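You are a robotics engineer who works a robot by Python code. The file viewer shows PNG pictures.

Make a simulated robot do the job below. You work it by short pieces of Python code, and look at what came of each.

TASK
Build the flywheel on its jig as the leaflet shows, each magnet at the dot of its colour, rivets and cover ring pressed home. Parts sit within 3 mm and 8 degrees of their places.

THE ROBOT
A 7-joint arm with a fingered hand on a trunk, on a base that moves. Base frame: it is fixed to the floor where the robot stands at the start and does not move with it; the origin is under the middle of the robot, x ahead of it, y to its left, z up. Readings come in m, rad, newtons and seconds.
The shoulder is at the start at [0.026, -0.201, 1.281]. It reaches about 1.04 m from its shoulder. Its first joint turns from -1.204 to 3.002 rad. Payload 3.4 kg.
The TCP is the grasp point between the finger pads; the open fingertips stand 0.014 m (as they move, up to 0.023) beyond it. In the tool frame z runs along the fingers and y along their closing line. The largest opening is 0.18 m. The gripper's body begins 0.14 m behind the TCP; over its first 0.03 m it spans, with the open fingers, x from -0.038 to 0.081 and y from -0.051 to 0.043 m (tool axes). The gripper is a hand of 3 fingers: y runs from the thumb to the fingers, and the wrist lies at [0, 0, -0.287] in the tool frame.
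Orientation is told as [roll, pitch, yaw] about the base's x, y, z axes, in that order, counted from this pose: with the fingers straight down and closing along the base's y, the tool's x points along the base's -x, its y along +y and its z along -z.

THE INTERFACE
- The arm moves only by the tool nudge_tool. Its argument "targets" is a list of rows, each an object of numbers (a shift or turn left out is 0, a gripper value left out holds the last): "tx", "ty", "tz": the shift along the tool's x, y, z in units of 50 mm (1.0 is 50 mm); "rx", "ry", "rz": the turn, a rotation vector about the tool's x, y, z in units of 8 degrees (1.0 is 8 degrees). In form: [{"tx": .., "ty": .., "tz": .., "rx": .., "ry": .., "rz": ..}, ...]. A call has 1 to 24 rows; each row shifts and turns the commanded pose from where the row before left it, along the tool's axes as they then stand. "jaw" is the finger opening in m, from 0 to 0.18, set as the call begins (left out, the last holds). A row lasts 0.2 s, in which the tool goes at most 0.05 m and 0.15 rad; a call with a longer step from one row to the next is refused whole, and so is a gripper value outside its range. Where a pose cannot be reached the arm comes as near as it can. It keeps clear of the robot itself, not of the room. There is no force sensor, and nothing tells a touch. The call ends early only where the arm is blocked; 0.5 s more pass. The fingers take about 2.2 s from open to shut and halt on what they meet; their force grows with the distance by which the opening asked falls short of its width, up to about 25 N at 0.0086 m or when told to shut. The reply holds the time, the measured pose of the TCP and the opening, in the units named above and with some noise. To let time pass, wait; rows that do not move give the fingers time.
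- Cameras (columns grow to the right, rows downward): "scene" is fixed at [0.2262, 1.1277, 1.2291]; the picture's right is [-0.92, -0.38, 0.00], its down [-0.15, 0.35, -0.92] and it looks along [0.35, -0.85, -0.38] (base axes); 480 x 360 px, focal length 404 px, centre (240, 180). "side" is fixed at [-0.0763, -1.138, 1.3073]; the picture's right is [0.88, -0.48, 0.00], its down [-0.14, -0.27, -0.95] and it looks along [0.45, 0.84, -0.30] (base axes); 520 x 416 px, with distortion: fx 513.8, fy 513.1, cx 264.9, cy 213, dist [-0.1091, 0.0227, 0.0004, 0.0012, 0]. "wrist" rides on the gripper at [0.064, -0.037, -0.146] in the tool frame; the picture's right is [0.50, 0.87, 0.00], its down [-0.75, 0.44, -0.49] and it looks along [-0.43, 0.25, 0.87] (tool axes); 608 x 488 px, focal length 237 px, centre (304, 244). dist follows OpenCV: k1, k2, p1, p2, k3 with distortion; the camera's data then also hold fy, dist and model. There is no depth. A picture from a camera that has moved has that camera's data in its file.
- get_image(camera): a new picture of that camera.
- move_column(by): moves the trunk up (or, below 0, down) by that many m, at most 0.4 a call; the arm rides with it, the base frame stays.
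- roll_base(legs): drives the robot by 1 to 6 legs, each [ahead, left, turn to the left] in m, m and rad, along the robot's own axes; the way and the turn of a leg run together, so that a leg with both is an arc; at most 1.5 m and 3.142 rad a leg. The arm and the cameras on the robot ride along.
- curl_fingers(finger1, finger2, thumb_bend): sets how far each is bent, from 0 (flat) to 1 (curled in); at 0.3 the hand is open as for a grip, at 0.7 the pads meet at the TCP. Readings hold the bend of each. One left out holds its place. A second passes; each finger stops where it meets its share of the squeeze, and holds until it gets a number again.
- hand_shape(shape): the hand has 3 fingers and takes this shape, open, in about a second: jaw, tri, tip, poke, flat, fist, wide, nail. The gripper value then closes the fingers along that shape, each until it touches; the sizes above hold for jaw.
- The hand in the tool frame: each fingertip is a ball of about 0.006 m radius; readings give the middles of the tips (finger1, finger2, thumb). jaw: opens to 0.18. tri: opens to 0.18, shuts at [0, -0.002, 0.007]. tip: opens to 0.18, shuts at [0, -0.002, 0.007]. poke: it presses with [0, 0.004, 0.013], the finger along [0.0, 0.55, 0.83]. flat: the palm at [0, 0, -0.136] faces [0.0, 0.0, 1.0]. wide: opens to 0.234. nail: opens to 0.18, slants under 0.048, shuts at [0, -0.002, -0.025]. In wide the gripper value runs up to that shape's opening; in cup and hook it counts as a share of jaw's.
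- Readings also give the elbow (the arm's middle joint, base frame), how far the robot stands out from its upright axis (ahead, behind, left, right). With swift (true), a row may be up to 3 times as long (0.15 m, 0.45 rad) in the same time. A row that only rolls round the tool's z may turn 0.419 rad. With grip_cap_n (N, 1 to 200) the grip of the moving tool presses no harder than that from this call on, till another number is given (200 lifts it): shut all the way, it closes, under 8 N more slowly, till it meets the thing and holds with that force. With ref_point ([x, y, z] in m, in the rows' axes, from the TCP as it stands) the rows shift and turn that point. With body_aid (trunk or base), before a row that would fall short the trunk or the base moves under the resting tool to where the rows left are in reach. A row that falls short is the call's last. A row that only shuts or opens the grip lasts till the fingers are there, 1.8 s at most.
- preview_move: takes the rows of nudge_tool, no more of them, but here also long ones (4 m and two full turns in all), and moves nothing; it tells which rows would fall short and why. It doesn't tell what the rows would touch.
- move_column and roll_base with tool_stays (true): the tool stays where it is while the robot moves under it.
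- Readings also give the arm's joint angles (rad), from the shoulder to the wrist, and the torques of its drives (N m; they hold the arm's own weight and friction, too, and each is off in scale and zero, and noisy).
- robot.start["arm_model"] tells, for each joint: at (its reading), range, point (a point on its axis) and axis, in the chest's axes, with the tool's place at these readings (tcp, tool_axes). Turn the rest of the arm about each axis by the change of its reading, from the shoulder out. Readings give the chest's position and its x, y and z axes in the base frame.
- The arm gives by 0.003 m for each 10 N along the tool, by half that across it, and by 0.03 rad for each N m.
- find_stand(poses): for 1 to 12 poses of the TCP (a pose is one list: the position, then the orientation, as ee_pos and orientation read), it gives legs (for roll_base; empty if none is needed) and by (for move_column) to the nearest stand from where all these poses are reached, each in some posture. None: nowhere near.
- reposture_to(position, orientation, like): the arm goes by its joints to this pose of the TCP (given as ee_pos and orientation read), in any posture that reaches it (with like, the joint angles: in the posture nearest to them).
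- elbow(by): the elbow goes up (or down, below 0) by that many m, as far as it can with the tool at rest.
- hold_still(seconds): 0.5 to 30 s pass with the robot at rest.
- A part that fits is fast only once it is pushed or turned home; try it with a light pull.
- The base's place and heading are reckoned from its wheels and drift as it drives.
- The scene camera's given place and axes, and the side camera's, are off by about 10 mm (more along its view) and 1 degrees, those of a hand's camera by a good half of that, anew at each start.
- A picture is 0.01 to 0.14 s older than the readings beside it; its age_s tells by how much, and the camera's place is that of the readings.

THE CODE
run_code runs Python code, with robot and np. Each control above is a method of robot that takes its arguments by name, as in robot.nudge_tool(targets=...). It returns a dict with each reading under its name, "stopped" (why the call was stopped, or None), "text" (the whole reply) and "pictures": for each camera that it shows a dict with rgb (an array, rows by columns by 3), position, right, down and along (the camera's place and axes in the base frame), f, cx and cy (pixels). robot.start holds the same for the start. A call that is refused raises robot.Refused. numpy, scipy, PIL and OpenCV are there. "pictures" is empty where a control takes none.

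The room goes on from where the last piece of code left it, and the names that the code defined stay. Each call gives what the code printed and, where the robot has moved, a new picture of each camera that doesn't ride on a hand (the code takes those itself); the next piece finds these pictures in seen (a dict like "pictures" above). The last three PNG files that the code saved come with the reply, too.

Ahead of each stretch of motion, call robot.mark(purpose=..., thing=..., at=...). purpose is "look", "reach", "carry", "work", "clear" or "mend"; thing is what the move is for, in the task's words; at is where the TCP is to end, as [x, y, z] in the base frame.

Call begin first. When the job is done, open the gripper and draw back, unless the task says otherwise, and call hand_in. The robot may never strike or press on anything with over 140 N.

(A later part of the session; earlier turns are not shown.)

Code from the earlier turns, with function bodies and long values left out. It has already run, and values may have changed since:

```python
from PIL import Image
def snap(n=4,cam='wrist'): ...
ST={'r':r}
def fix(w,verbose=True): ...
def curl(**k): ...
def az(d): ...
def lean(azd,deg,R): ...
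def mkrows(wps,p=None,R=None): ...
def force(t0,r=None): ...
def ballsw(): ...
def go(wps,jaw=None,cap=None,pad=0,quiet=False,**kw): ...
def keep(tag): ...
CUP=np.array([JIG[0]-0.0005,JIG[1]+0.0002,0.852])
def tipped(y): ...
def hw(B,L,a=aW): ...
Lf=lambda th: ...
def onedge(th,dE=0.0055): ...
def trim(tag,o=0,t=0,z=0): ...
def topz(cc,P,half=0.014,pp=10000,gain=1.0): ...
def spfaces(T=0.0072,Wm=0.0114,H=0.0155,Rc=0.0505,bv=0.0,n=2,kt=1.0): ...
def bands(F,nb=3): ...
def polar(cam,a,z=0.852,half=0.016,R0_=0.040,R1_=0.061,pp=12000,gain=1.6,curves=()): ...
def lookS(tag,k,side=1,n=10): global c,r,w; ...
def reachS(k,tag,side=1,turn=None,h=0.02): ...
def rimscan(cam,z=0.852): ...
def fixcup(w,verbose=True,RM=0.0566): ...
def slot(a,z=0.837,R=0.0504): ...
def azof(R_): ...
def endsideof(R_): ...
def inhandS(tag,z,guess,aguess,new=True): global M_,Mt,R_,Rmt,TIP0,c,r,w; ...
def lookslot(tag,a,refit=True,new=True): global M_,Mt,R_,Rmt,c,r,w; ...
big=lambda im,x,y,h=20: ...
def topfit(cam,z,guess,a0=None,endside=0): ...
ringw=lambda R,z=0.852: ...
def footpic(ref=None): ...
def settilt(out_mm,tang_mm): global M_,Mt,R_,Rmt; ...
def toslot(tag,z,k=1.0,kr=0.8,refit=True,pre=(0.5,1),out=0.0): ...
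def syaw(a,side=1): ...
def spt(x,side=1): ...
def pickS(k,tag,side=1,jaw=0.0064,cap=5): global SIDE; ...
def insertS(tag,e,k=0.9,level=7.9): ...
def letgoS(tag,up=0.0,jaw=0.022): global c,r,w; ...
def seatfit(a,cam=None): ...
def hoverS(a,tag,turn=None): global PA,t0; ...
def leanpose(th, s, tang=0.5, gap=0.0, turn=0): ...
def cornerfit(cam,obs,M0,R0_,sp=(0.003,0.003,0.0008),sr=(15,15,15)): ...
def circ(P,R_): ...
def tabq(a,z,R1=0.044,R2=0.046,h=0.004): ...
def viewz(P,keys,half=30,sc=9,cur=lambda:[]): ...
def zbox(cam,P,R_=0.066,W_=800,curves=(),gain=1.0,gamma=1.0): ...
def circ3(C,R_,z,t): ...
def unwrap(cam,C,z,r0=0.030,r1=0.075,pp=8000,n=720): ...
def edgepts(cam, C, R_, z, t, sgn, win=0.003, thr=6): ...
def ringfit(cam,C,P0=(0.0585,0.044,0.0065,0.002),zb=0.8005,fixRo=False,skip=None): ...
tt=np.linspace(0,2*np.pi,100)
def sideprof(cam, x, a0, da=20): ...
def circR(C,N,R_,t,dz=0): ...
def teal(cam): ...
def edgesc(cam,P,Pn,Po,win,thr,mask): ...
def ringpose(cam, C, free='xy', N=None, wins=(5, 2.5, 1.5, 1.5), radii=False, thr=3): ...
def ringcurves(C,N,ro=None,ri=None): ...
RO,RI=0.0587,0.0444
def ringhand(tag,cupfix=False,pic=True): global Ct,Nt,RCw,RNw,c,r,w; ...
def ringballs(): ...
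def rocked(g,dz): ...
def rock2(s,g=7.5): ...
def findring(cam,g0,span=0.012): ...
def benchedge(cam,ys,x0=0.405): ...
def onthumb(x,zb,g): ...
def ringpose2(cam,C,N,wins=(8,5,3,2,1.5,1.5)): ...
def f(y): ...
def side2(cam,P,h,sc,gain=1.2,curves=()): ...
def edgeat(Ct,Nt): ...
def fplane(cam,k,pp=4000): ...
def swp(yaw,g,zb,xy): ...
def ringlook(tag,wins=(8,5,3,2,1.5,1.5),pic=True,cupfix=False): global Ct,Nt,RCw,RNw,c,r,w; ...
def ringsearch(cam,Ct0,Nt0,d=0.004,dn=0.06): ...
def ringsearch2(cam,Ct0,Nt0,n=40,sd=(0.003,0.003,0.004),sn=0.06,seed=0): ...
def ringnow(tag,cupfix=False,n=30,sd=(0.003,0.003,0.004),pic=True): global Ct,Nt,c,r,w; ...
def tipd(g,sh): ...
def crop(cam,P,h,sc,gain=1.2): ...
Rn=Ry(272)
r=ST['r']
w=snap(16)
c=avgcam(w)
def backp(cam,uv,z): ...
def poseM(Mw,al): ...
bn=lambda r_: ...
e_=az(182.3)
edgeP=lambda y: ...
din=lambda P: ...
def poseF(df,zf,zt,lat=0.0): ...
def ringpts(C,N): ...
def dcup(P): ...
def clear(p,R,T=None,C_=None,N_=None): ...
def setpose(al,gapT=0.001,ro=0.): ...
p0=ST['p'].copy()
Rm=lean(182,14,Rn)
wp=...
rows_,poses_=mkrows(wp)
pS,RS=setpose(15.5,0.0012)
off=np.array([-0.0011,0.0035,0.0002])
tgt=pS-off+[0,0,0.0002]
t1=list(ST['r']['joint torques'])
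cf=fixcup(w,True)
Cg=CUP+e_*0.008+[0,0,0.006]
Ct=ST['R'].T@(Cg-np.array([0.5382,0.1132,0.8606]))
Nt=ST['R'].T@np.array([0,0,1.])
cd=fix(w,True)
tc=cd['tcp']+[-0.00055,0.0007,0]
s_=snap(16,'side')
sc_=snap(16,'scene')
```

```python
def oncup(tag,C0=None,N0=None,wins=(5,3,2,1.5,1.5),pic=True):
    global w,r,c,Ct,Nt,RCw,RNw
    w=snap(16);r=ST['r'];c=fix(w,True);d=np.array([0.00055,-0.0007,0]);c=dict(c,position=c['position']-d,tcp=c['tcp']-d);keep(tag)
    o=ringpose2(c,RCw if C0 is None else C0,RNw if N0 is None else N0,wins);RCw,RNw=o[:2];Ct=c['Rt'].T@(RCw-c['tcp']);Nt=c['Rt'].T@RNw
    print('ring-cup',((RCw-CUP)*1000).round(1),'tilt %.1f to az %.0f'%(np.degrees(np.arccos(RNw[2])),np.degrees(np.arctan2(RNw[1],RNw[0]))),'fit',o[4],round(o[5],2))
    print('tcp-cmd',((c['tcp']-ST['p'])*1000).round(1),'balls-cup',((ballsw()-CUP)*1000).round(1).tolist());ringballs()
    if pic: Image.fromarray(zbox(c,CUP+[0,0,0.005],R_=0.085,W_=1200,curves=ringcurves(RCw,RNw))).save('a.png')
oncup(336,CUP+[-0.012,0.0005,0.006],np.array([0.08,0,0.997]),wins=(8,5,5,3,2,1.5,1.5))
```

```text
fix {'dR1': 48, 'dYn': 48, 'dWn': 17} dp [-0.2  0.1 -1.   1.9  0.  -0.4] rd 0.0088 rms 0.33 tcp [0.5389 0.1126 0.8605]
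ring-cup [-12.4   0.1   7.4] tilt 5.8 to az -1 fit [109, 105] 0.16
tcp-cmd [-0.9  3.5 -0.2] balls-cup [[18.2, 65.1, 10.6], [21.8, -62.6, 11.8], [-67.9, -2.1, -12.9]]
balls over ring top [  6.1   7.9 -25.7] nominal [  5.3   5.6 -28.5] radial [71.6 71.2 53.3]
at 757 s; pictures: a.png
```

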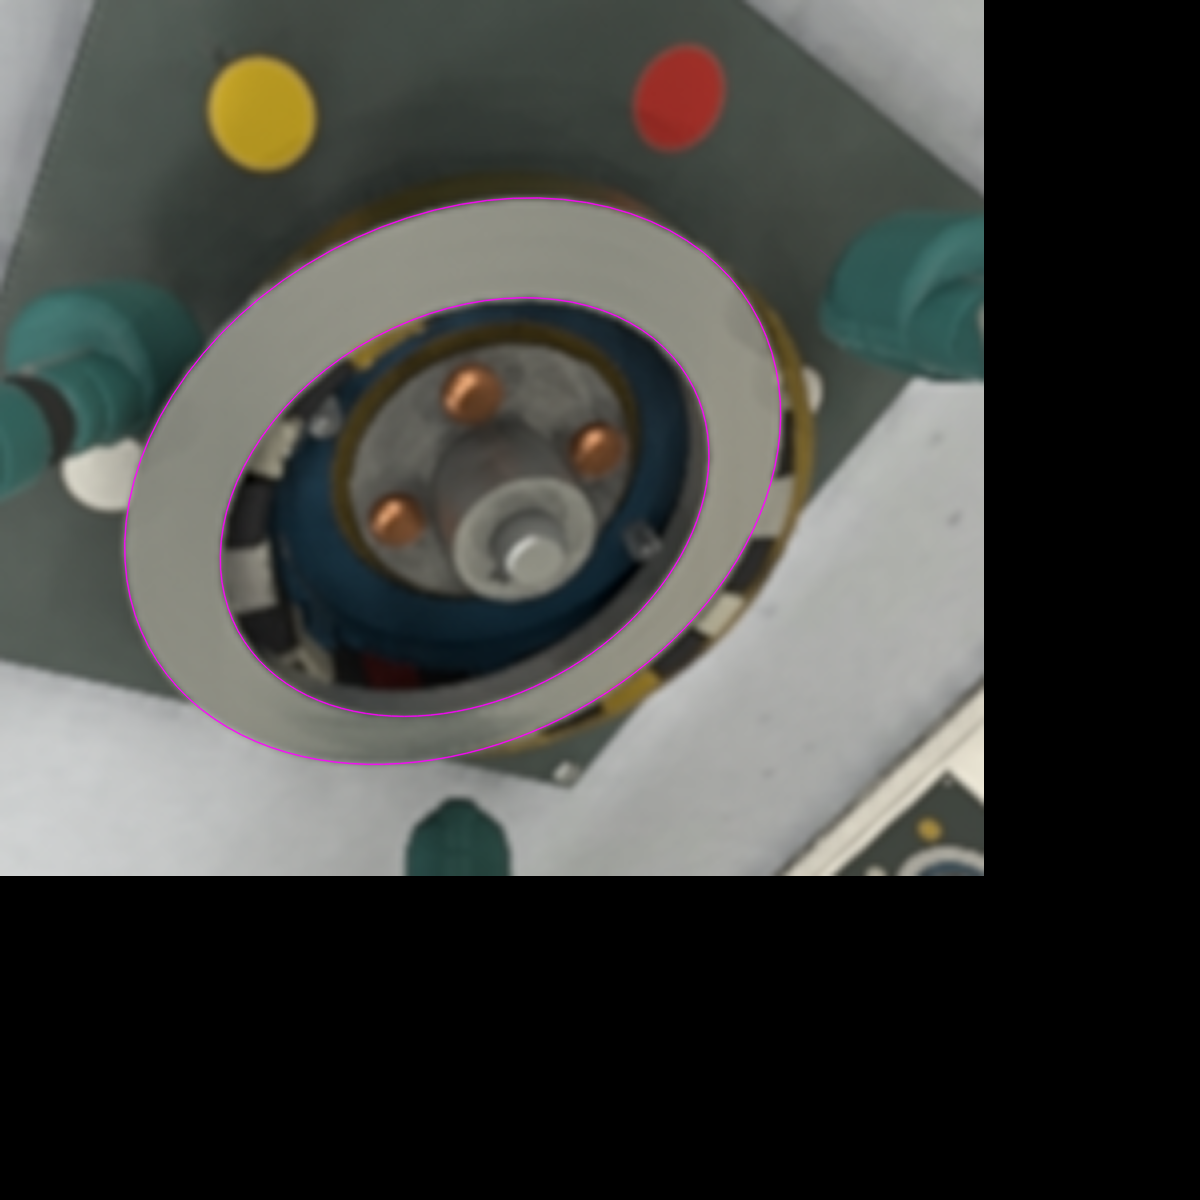

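```python
e2=az(179.5);Tt=np.array([0,-0.0540,0.007]);off=np.array([-0.0009,0.0030,0.0])
def poseT(o,z,al=0.,lat=0.):
    R_=lean(182,al,Rn);return CUP+e2*o/1000+np.array([0,lat/1000,z/1000])-R_@Tt-off,R_
robot.mark(purpose="work",thing="cover ring",at=[0.535,0.115,0.880])
wp=[poseT(76,-8,14,-1.5)+(0.006,),poseT(81,4,8,-0.5)+(0.008,),poseT(81,17,2)+(0.008,),poseT(76.5,21.5,0)+(0.004,)]
T_=np.array(r['fingertips']);rows_,poses_=mkrows(wp)
E_=np.vstack([circR(RCw,RNw,RO,tt),circR(RCw-0.0014*RNw,RNw,RO,tt)])
for p_,R_ in poses_:
    o=[]
    for t,sl in zip(T_,(15,15,17)):
        u=np.r_[t[:2]/np.linalg.norm(t[:2])*np.sin(np.radians(sl)),-np.cos(np.radians(sl))];L=np.array([p_+off+R_@(t+u*s) for s in np.linspace(0,0.03,16)])
        o.append(round(1000*(min(np.linalg.norm(L[:,None]-E_[None],axis=2).min(),dcup(L).min())-0.0064),1))
    print([float(v) for v in o],end=' ')
go(wp)
oncup(337)
```

```text
[7.0, 7.4, 6.4] [6.7, 6.4, 8.6] [8.2, 7.0, 6.6] [11.1, 10.2, 5.0] [12.1, 11.4, 4.1] [13.3, 12.5, 4.0] t 758.0 pos [0.5325 0.1145 0.8807] err mm [-1.6  1.7  0.2] rot err deg [ 0.07 -0.28  0.17] w 0.0958 q [ 1.36  1.76 -1.75  2.29 -1.82  1.24 -1.91] stopped None
fix {'dWf': 26, 'dR1': 48, 'dYn': 48} dp [-0.7  0.4  0.4  0.8  1.5  0.7] rd 0.0089 rms 0.15 tcp [0.5331 0.1153 0.8797]
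ring-cup [-12.1   0.2   7.3] tilt 6.3 to az 1 fit [111, 100] 0.19
tcp-cmd [-1.6  3.2 -0.8] balls-cup [[11.5, 67.8, 19.6], [15.6, -60.0, 21.1], [-77.6, 0.3, 20.4]]
balls over ring top [15.  16.6  5.9] nominal [15.7 15.7  5. ] radial [71.  65.7 66.5]
at 758 s; pictures: scene, side, a.png
```

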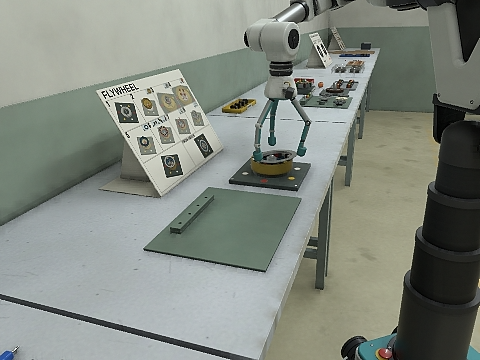

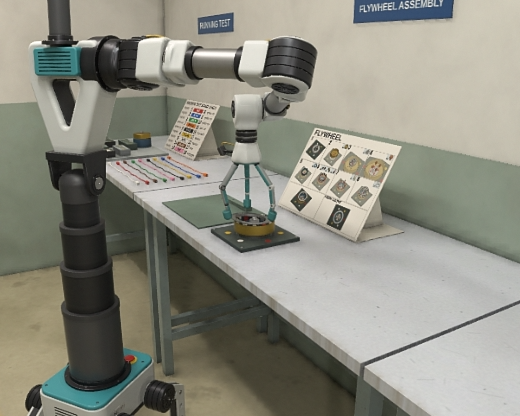

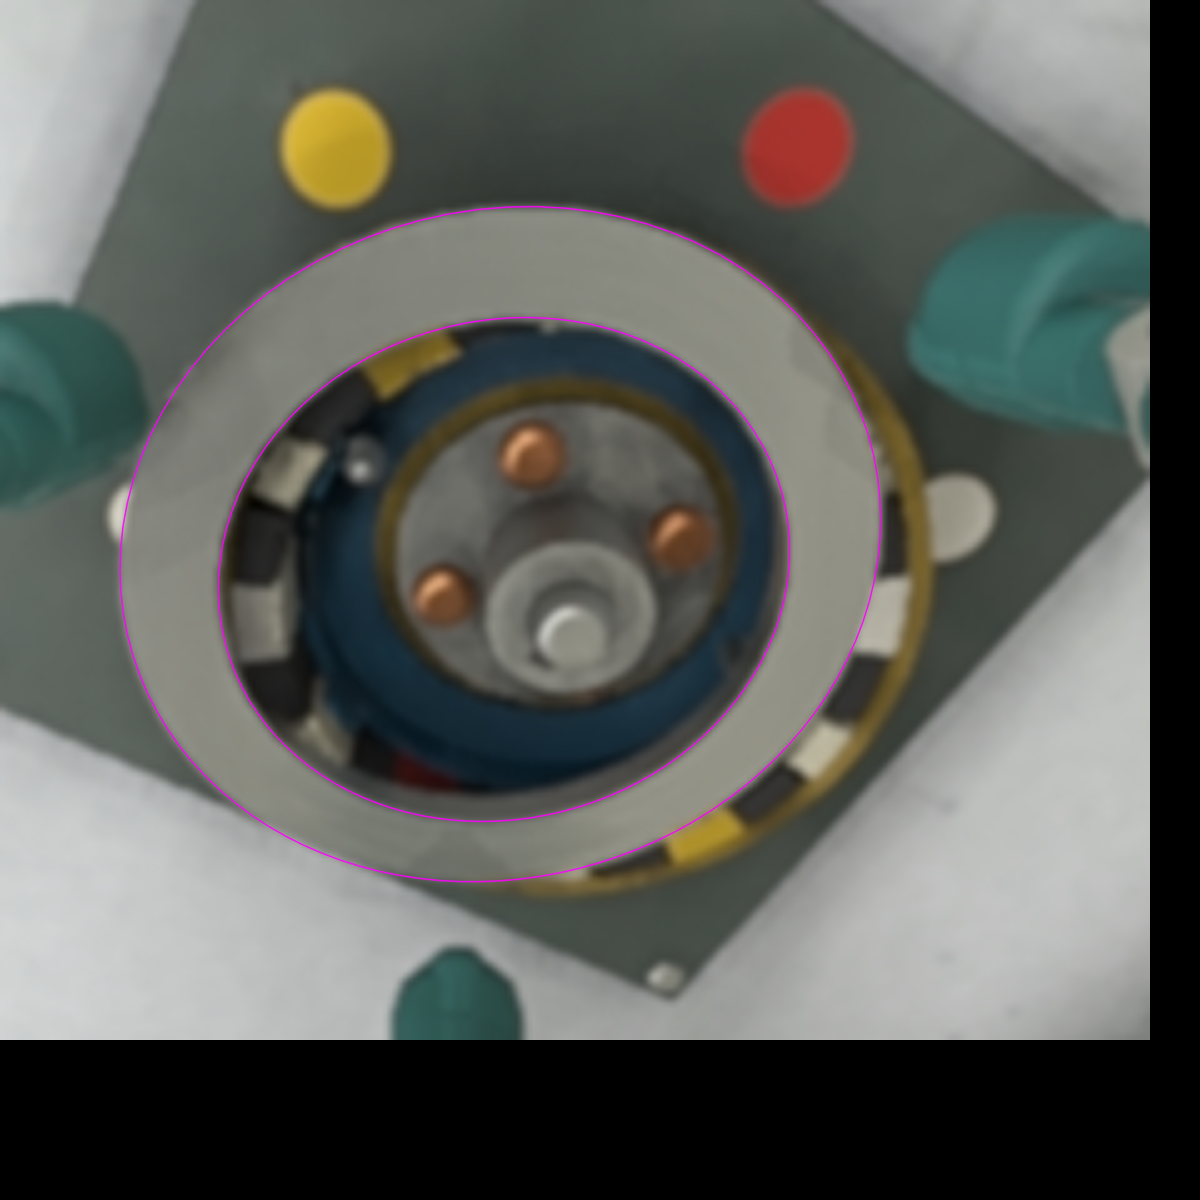

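```python
robot.mark(purpose="work",thing="cover ring",at=[0.541,0.115,0.871])
t1=list(ST['r']['joint torques'])
go([poseT(73.0,19.5)+(0.003,),poseT(72.9,14.6)+(0.002,),poseT(70.5,12.8)+(0.0015,),poseT(68.2,12.3)+(0.0015,)])
oncup(338,CUP+[-0.009,0.0002,0.0075],np.array([0.01,0,1.]),wins=(8,5,5,3,2,1.5,1.5));print(force(t1))
```

```text
t 760.4 pos [0.5412 0.1124 0.8725] err mm [-1.2 -0.3  1.2] rot err deg [ 0.12 -0.05  0.11] w 0.0954 q [ 1.35  1.74 -1.75  2.25 -1.82  1.22 -1.93] stopped None
fix {'dWf': 28, 'dR1': 48, 'dYn': 47} dp [ 0.1  0.5 -0.3  0.9  0.4 -0.4] rd 0.0089 rms 0.15 tcp [0.5415 0.1147 0.8715]
ring-cup [-11.9   0.2   8.7] tilt 0.1 to az 144 fit [103, 96] 0.21
tcp-cmd [-1.5  2.7  0.2] balls-cup [[19.8, 67.2, 11.3], [24.1, -60.5, 12.7], [-67.8, 0.5, 13.7]]
balls over ring top [2.7 3.9 5.1] nominal [4.1 3.6 3.9] radial [74.2 70.6 55.9]
[-1.1  0.5  0.2]
at 760 s; pictures: scene, side, a.png
```

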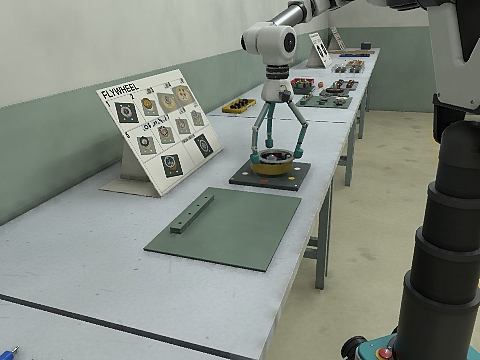

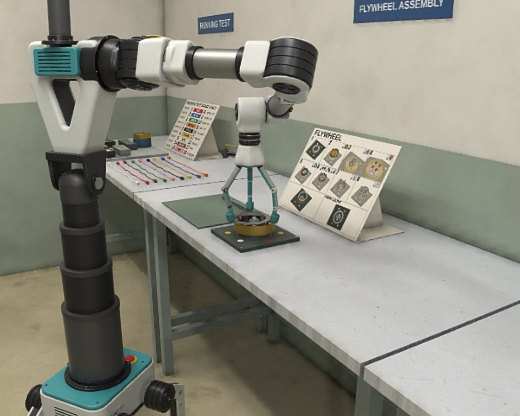

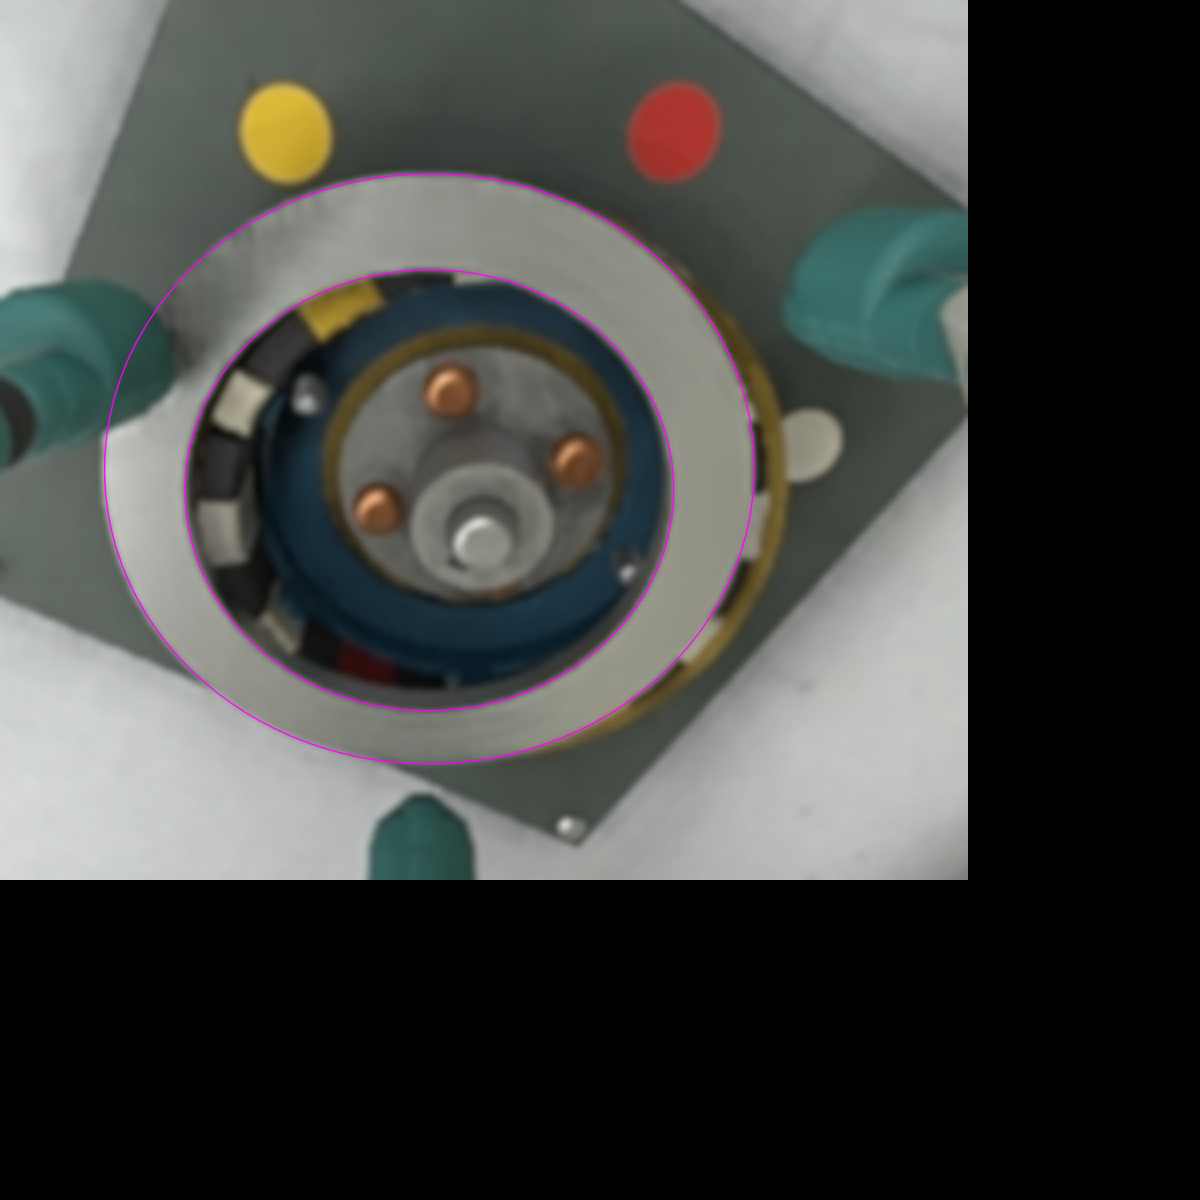

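```python
robot.mark(purpose="work",thing="cover ring",at=[0.542,0.115,0.868])
go([poseT(71,12.3)+(0.003,),poseT(73,11.7)+(0.003,),poseT(74.5,10.2)+(0.003,),poseT(74.7,8.8)+(0.002,),poseT(73.5,8.3)+(0.002,),poseT(68.5,8.3)+(0.0017,)])
oncup(339,CUP+[-0.006,0.0002,0.007],np.array([0.02,0,1.]),wins=(8,5,5,3,2,1.5,1.5));print(force(t1))
```

```text
t 763.3 pos [0.5403 0.1152 0.8683] err mm [-1.8  2.5  1. ] rot err deg [ 0.12 -0.17  0.11] w 0.096 q [ 1.35  1.74 -1.76  2.26 -1.83  1.22 -1.93] stopped None
fix {'dWf': 28, 'dR1': 48, 'dYn': 48, 'dWn': 22} dp [-0.5  0.3  0.4  0.9  1.  -0.8] rd 0.0089 rms 0.14 tcp [0.541  0.1154 0.8671]
ring-cup [-0.1  0.4  2.6] tilt 0.4 to az 129 fit [115, 82] 0.2
tcp-cmd [-1.7  3.3 -0.2] balls-cup [[19.3, 67.8, 7.0], [23.6, -59.9, 8.5], [-69.5, 0.7, 7.0]]
balls over ring top [4.6 5.5 4.7] nominal [5.9 5.2 5.5] radial [70.1 64.8 69.4]
[ 0.2  0.6 -0.7]
at 763 s; pictures: scene, side, a.png
```

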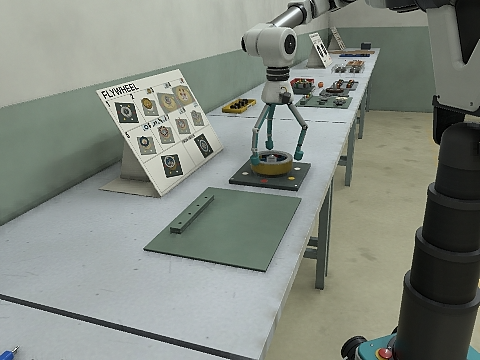

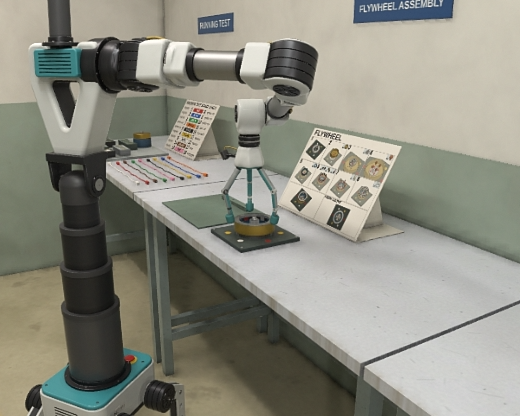

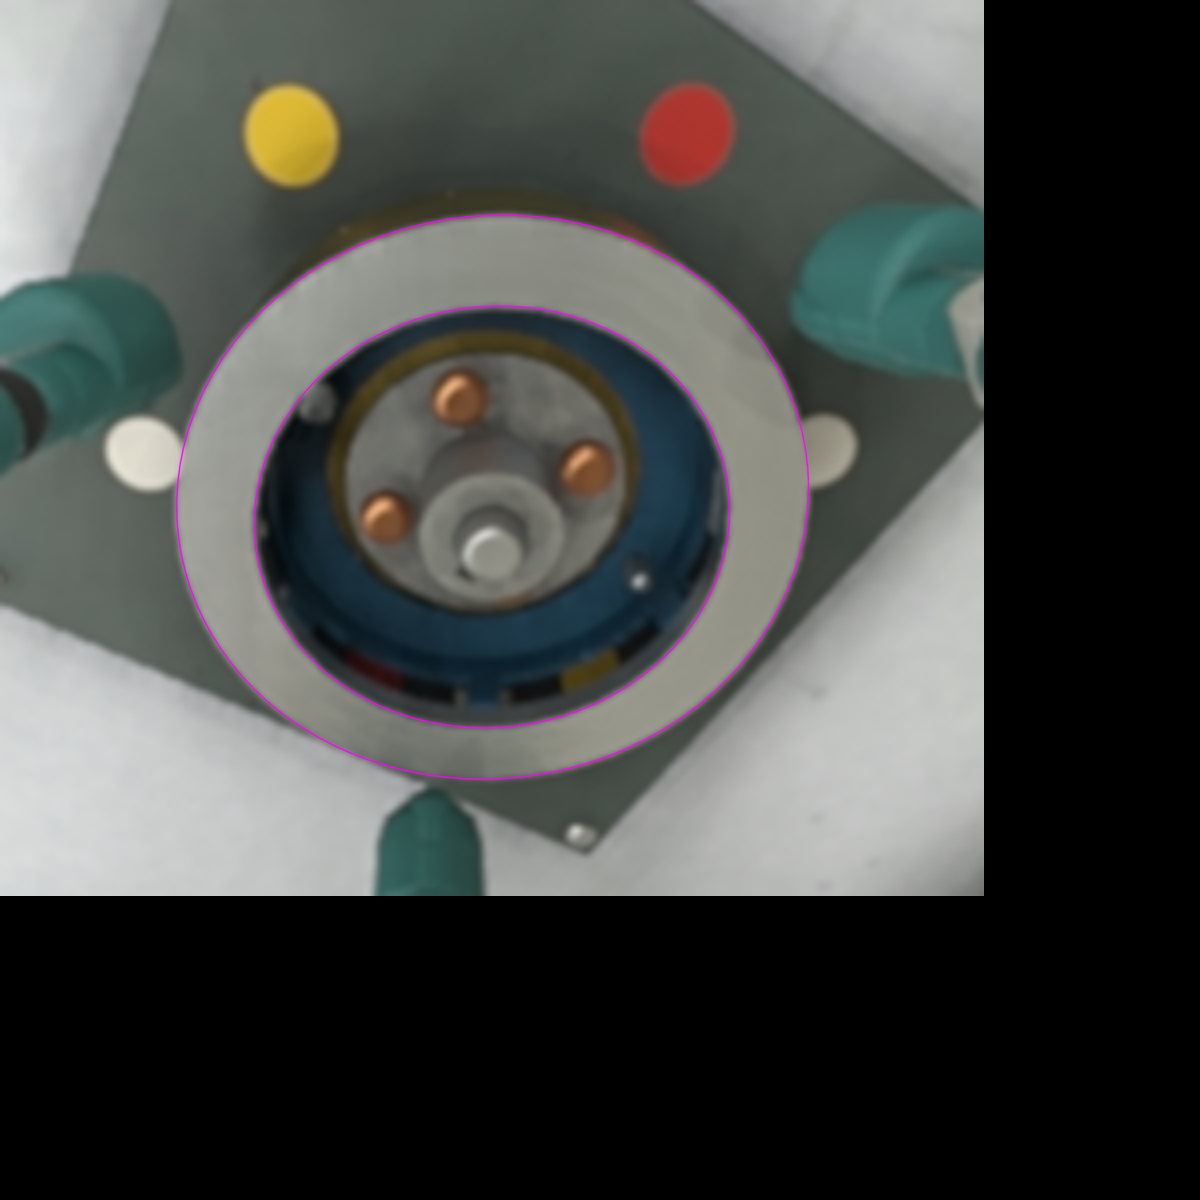

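```python
off=np.array([-0.0016,0.0029,0.0])
robot.mark(purpose="work",thing="cover ring",at=[0.556,0.113,0.867])
p0=ST['p'].copy()
go([(p0+[0.001,0,0.009],Rn,0.005)],quiet=True)
pP=np.r_[CUP[:2],0.8725]-off
go([(np.r_[pP[:2],0.876],Rn,0.006),(pP,Rn,0.002)],jaw=0.097,cap=200)
oncup(340,wins=(3,2,1.5,1.5));t1=list(ST['r']['joint torques']);print(r['fingertips'])
```

```text
t 765.5 pos [0.5556 0.1119 0.8735] err mm [-1.8  1.6  1. ] rot err deg [ 0.12 -0.17  0.17] w 0.097 q [ 1.35  1.74 -1.73  2.22 -1.79  1.23 -1.97] stopped None
fix {'dR1': 48, 'dYn': 48} dp [-0.2 -0.2 -0.1 -0.2  0.3  0.3] rd 0.0088 rms 0.15 tcp [0.5558 0.113  0.8726]
ring-cup [-0.1  0.5  2.8] tilt 0.5 to az 107 fit [88, 78] 0.2
tcp-cmd [-2.1  3.4  0.1] balls-cup [[24.4, 49.1, 12.5], [27.9, -45.1, 13.6], [-55.0, -1.5, 12.1]]
balls over ring top [10.  10.4  9.4] nominal [11.4 10.4 10.5] radial [54.4 53.6 54.9]
[[0.0477, 0.0266, 0.0083], [-0.0466, 0.0267, 0.0071], [0.0, -0.0545, 0.0082]]
at 765 s; pictures: scene, side, a.png
```

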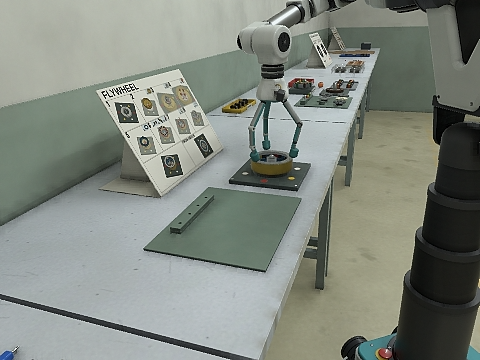

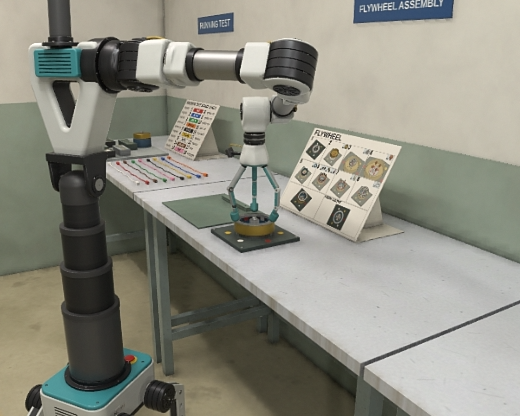

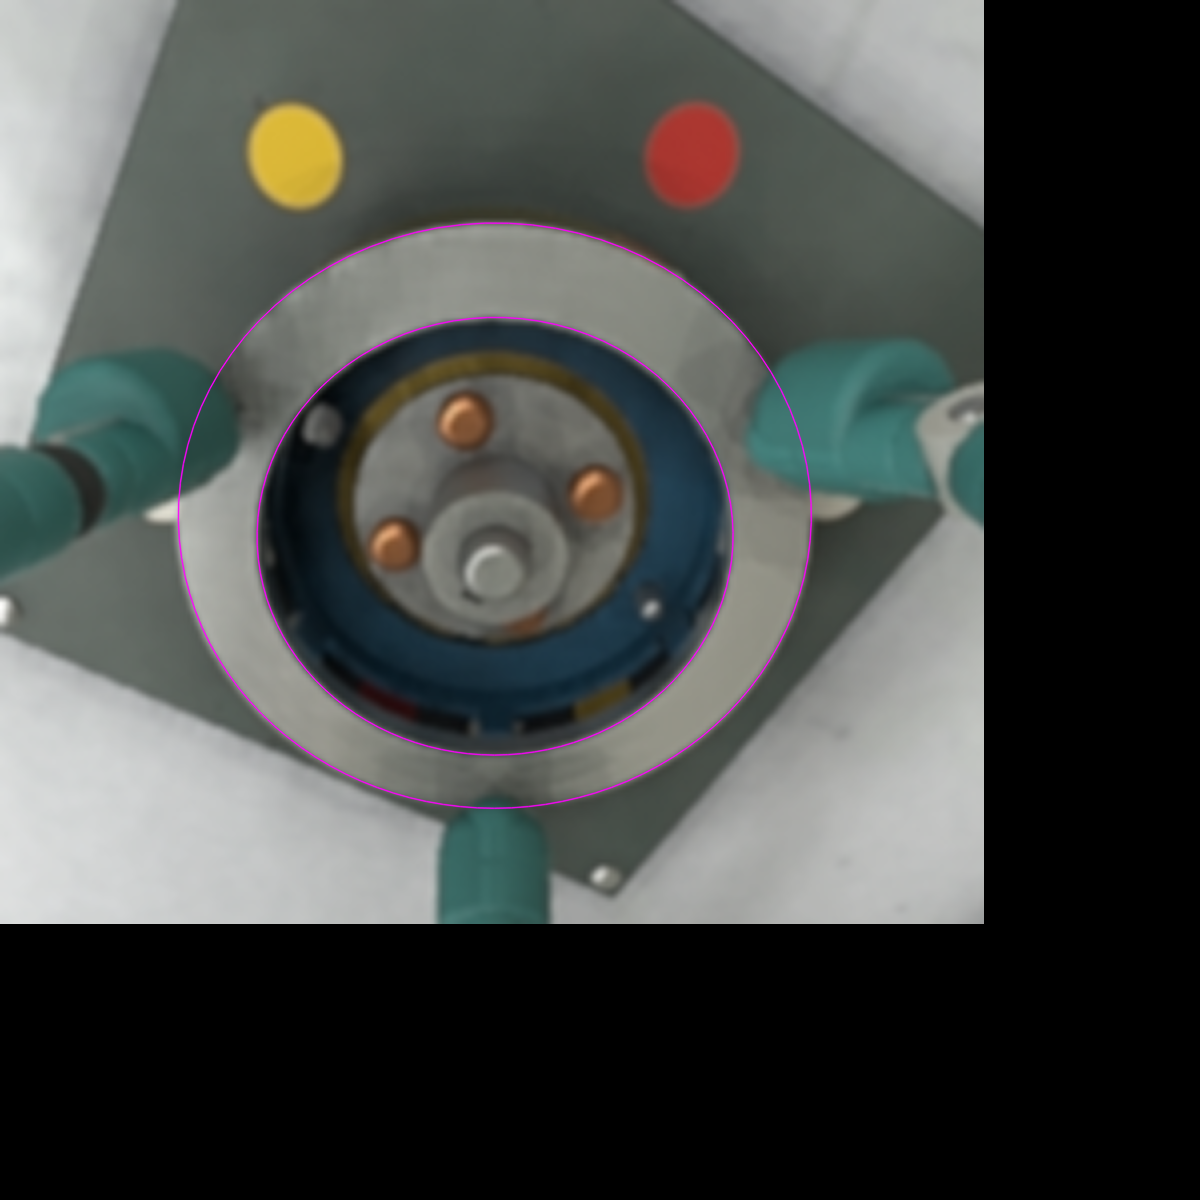

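```python
robot.mark(purpose="work",thing="cover ring",at=[0.556,0.113,0.867])
go([(pP-[0,0,0.004],Rn,0.002),(pP-[0,0,0.016],Rn,0.003)])
oncup(341,wins=(3,2,1.5,1.5));print(force(t1),r['fingertips'])
```

```text
t 767.0 pos [0.5561 0.1123 0.8685] err mm [-1.3  2.  12. ] rot err deg [ 0.13 -0.34  0.17] w 0.0958 q [ 1.34  1.74 -1.74  2.2  -1.8   1.21 -1.98] stopped None
fix {'dR1': 48, 'dYn': 48} dp [ 0.4  0.1  0.6  0.1 -0.5  0.2] rd 0.0088 rms 0.16 tcp [0.5564 0.113  0.8681]
ring-cup [0.1 0.4 2.9] tilt 0.3 to az 30 fit [85, 80] 0.2
tcp-cmd [-1.5  3.3 11.6] balls-cup [[25.2, 47.7, 10.1], [28.6, -45.1, 9.1], [-55.0, -1.6, 8.9]]
balls over ring top [7.4 6.2 5.7] nominal [6.7 6.3 5.6] radial [53.5 53.7 55.2]
[ 0.  -1.6 28.4] [[0.0463, 0.0269, 0.0062], [-0.0466, 0.0267, 0.0071], [0.0, -0.0552, 0.0069]]
at 767 s; pictures: scene, side, a.png
```

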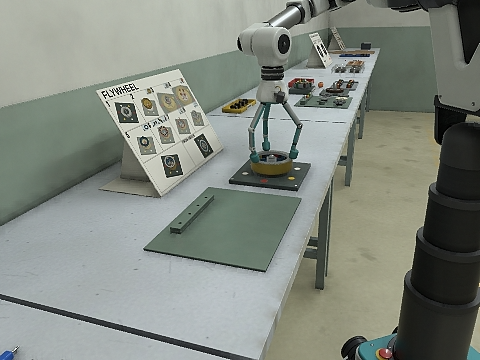

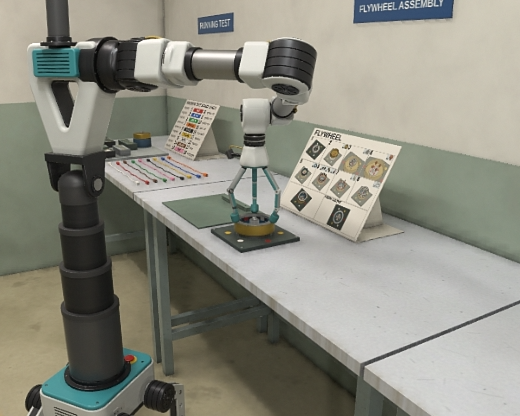

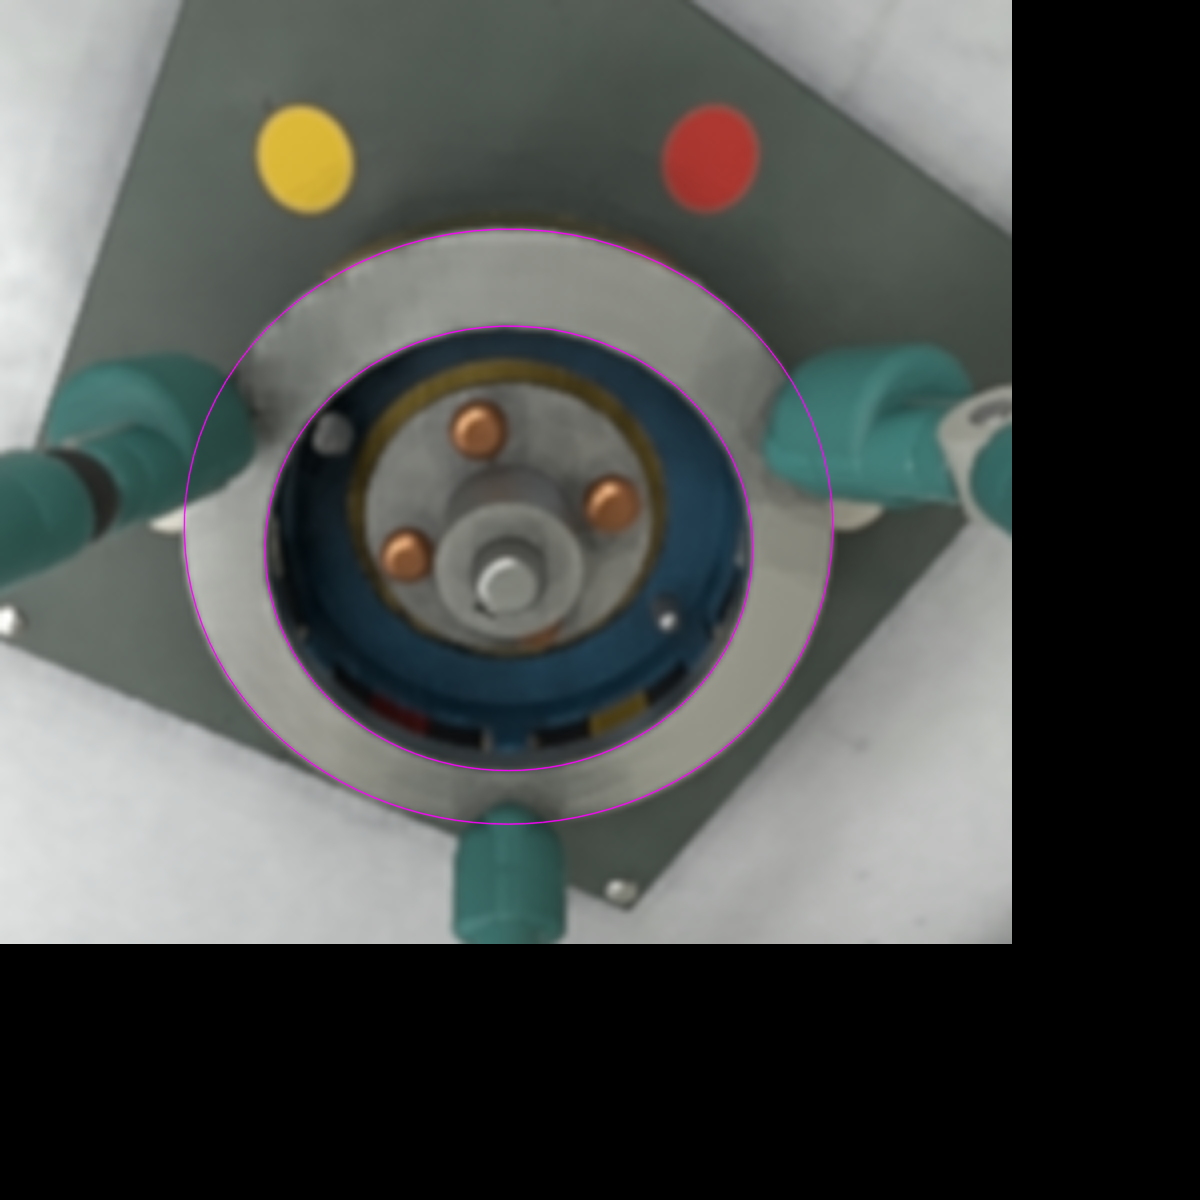

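```python
try:
    go([(pP-[0,0,0.029],Rn,0.003)],pad=2)
except RuntimeError as e: print(e)
oncup(342,wins=(3,2,1.5,1.5));print(force(t1),r['fingertips'])
```

```text
t 768.8 pos [0.5556 0.1123 0.8686] err mm [-1.8  2.  25.1] rot err deg [0.06 0.   0.22] w 0.096 q [ 1.33  1.73 -1.73  2.19 -1.79  1.21 -1.99] stopped None
fix {'dR1': 48, 'dYn': 48} dp [-1.1  0.8  0.3  0.9  1.  -0.5] rd 0.0088 rms 0.17 tcp [0.5557 0.1131 0.8681]
ring-cup [0.1 0.3 2.6] tilt 0.2 to az 134 fit [85, 83] 0.19
tcp-cmd [-2.2  3.4 24.6] balls-cup [[24.4, 47.9, 9.9], [29.5, -47.0, 9.0], [-54.7, -2.0, 8.9]]
balls over ring top [7.4 6.2 6.5] nominal [6.6 6.2 6.5] radial [53.4 55.8 54.8]
[-0.  -4.8 63.4] [[0.0463, 0.0269, 0.0062], [-0.0487, 0.0282, 0.0071], [-0.0003, -0.0542, 0.007]]
at 769 s; pictures: scene, side, a.png
```

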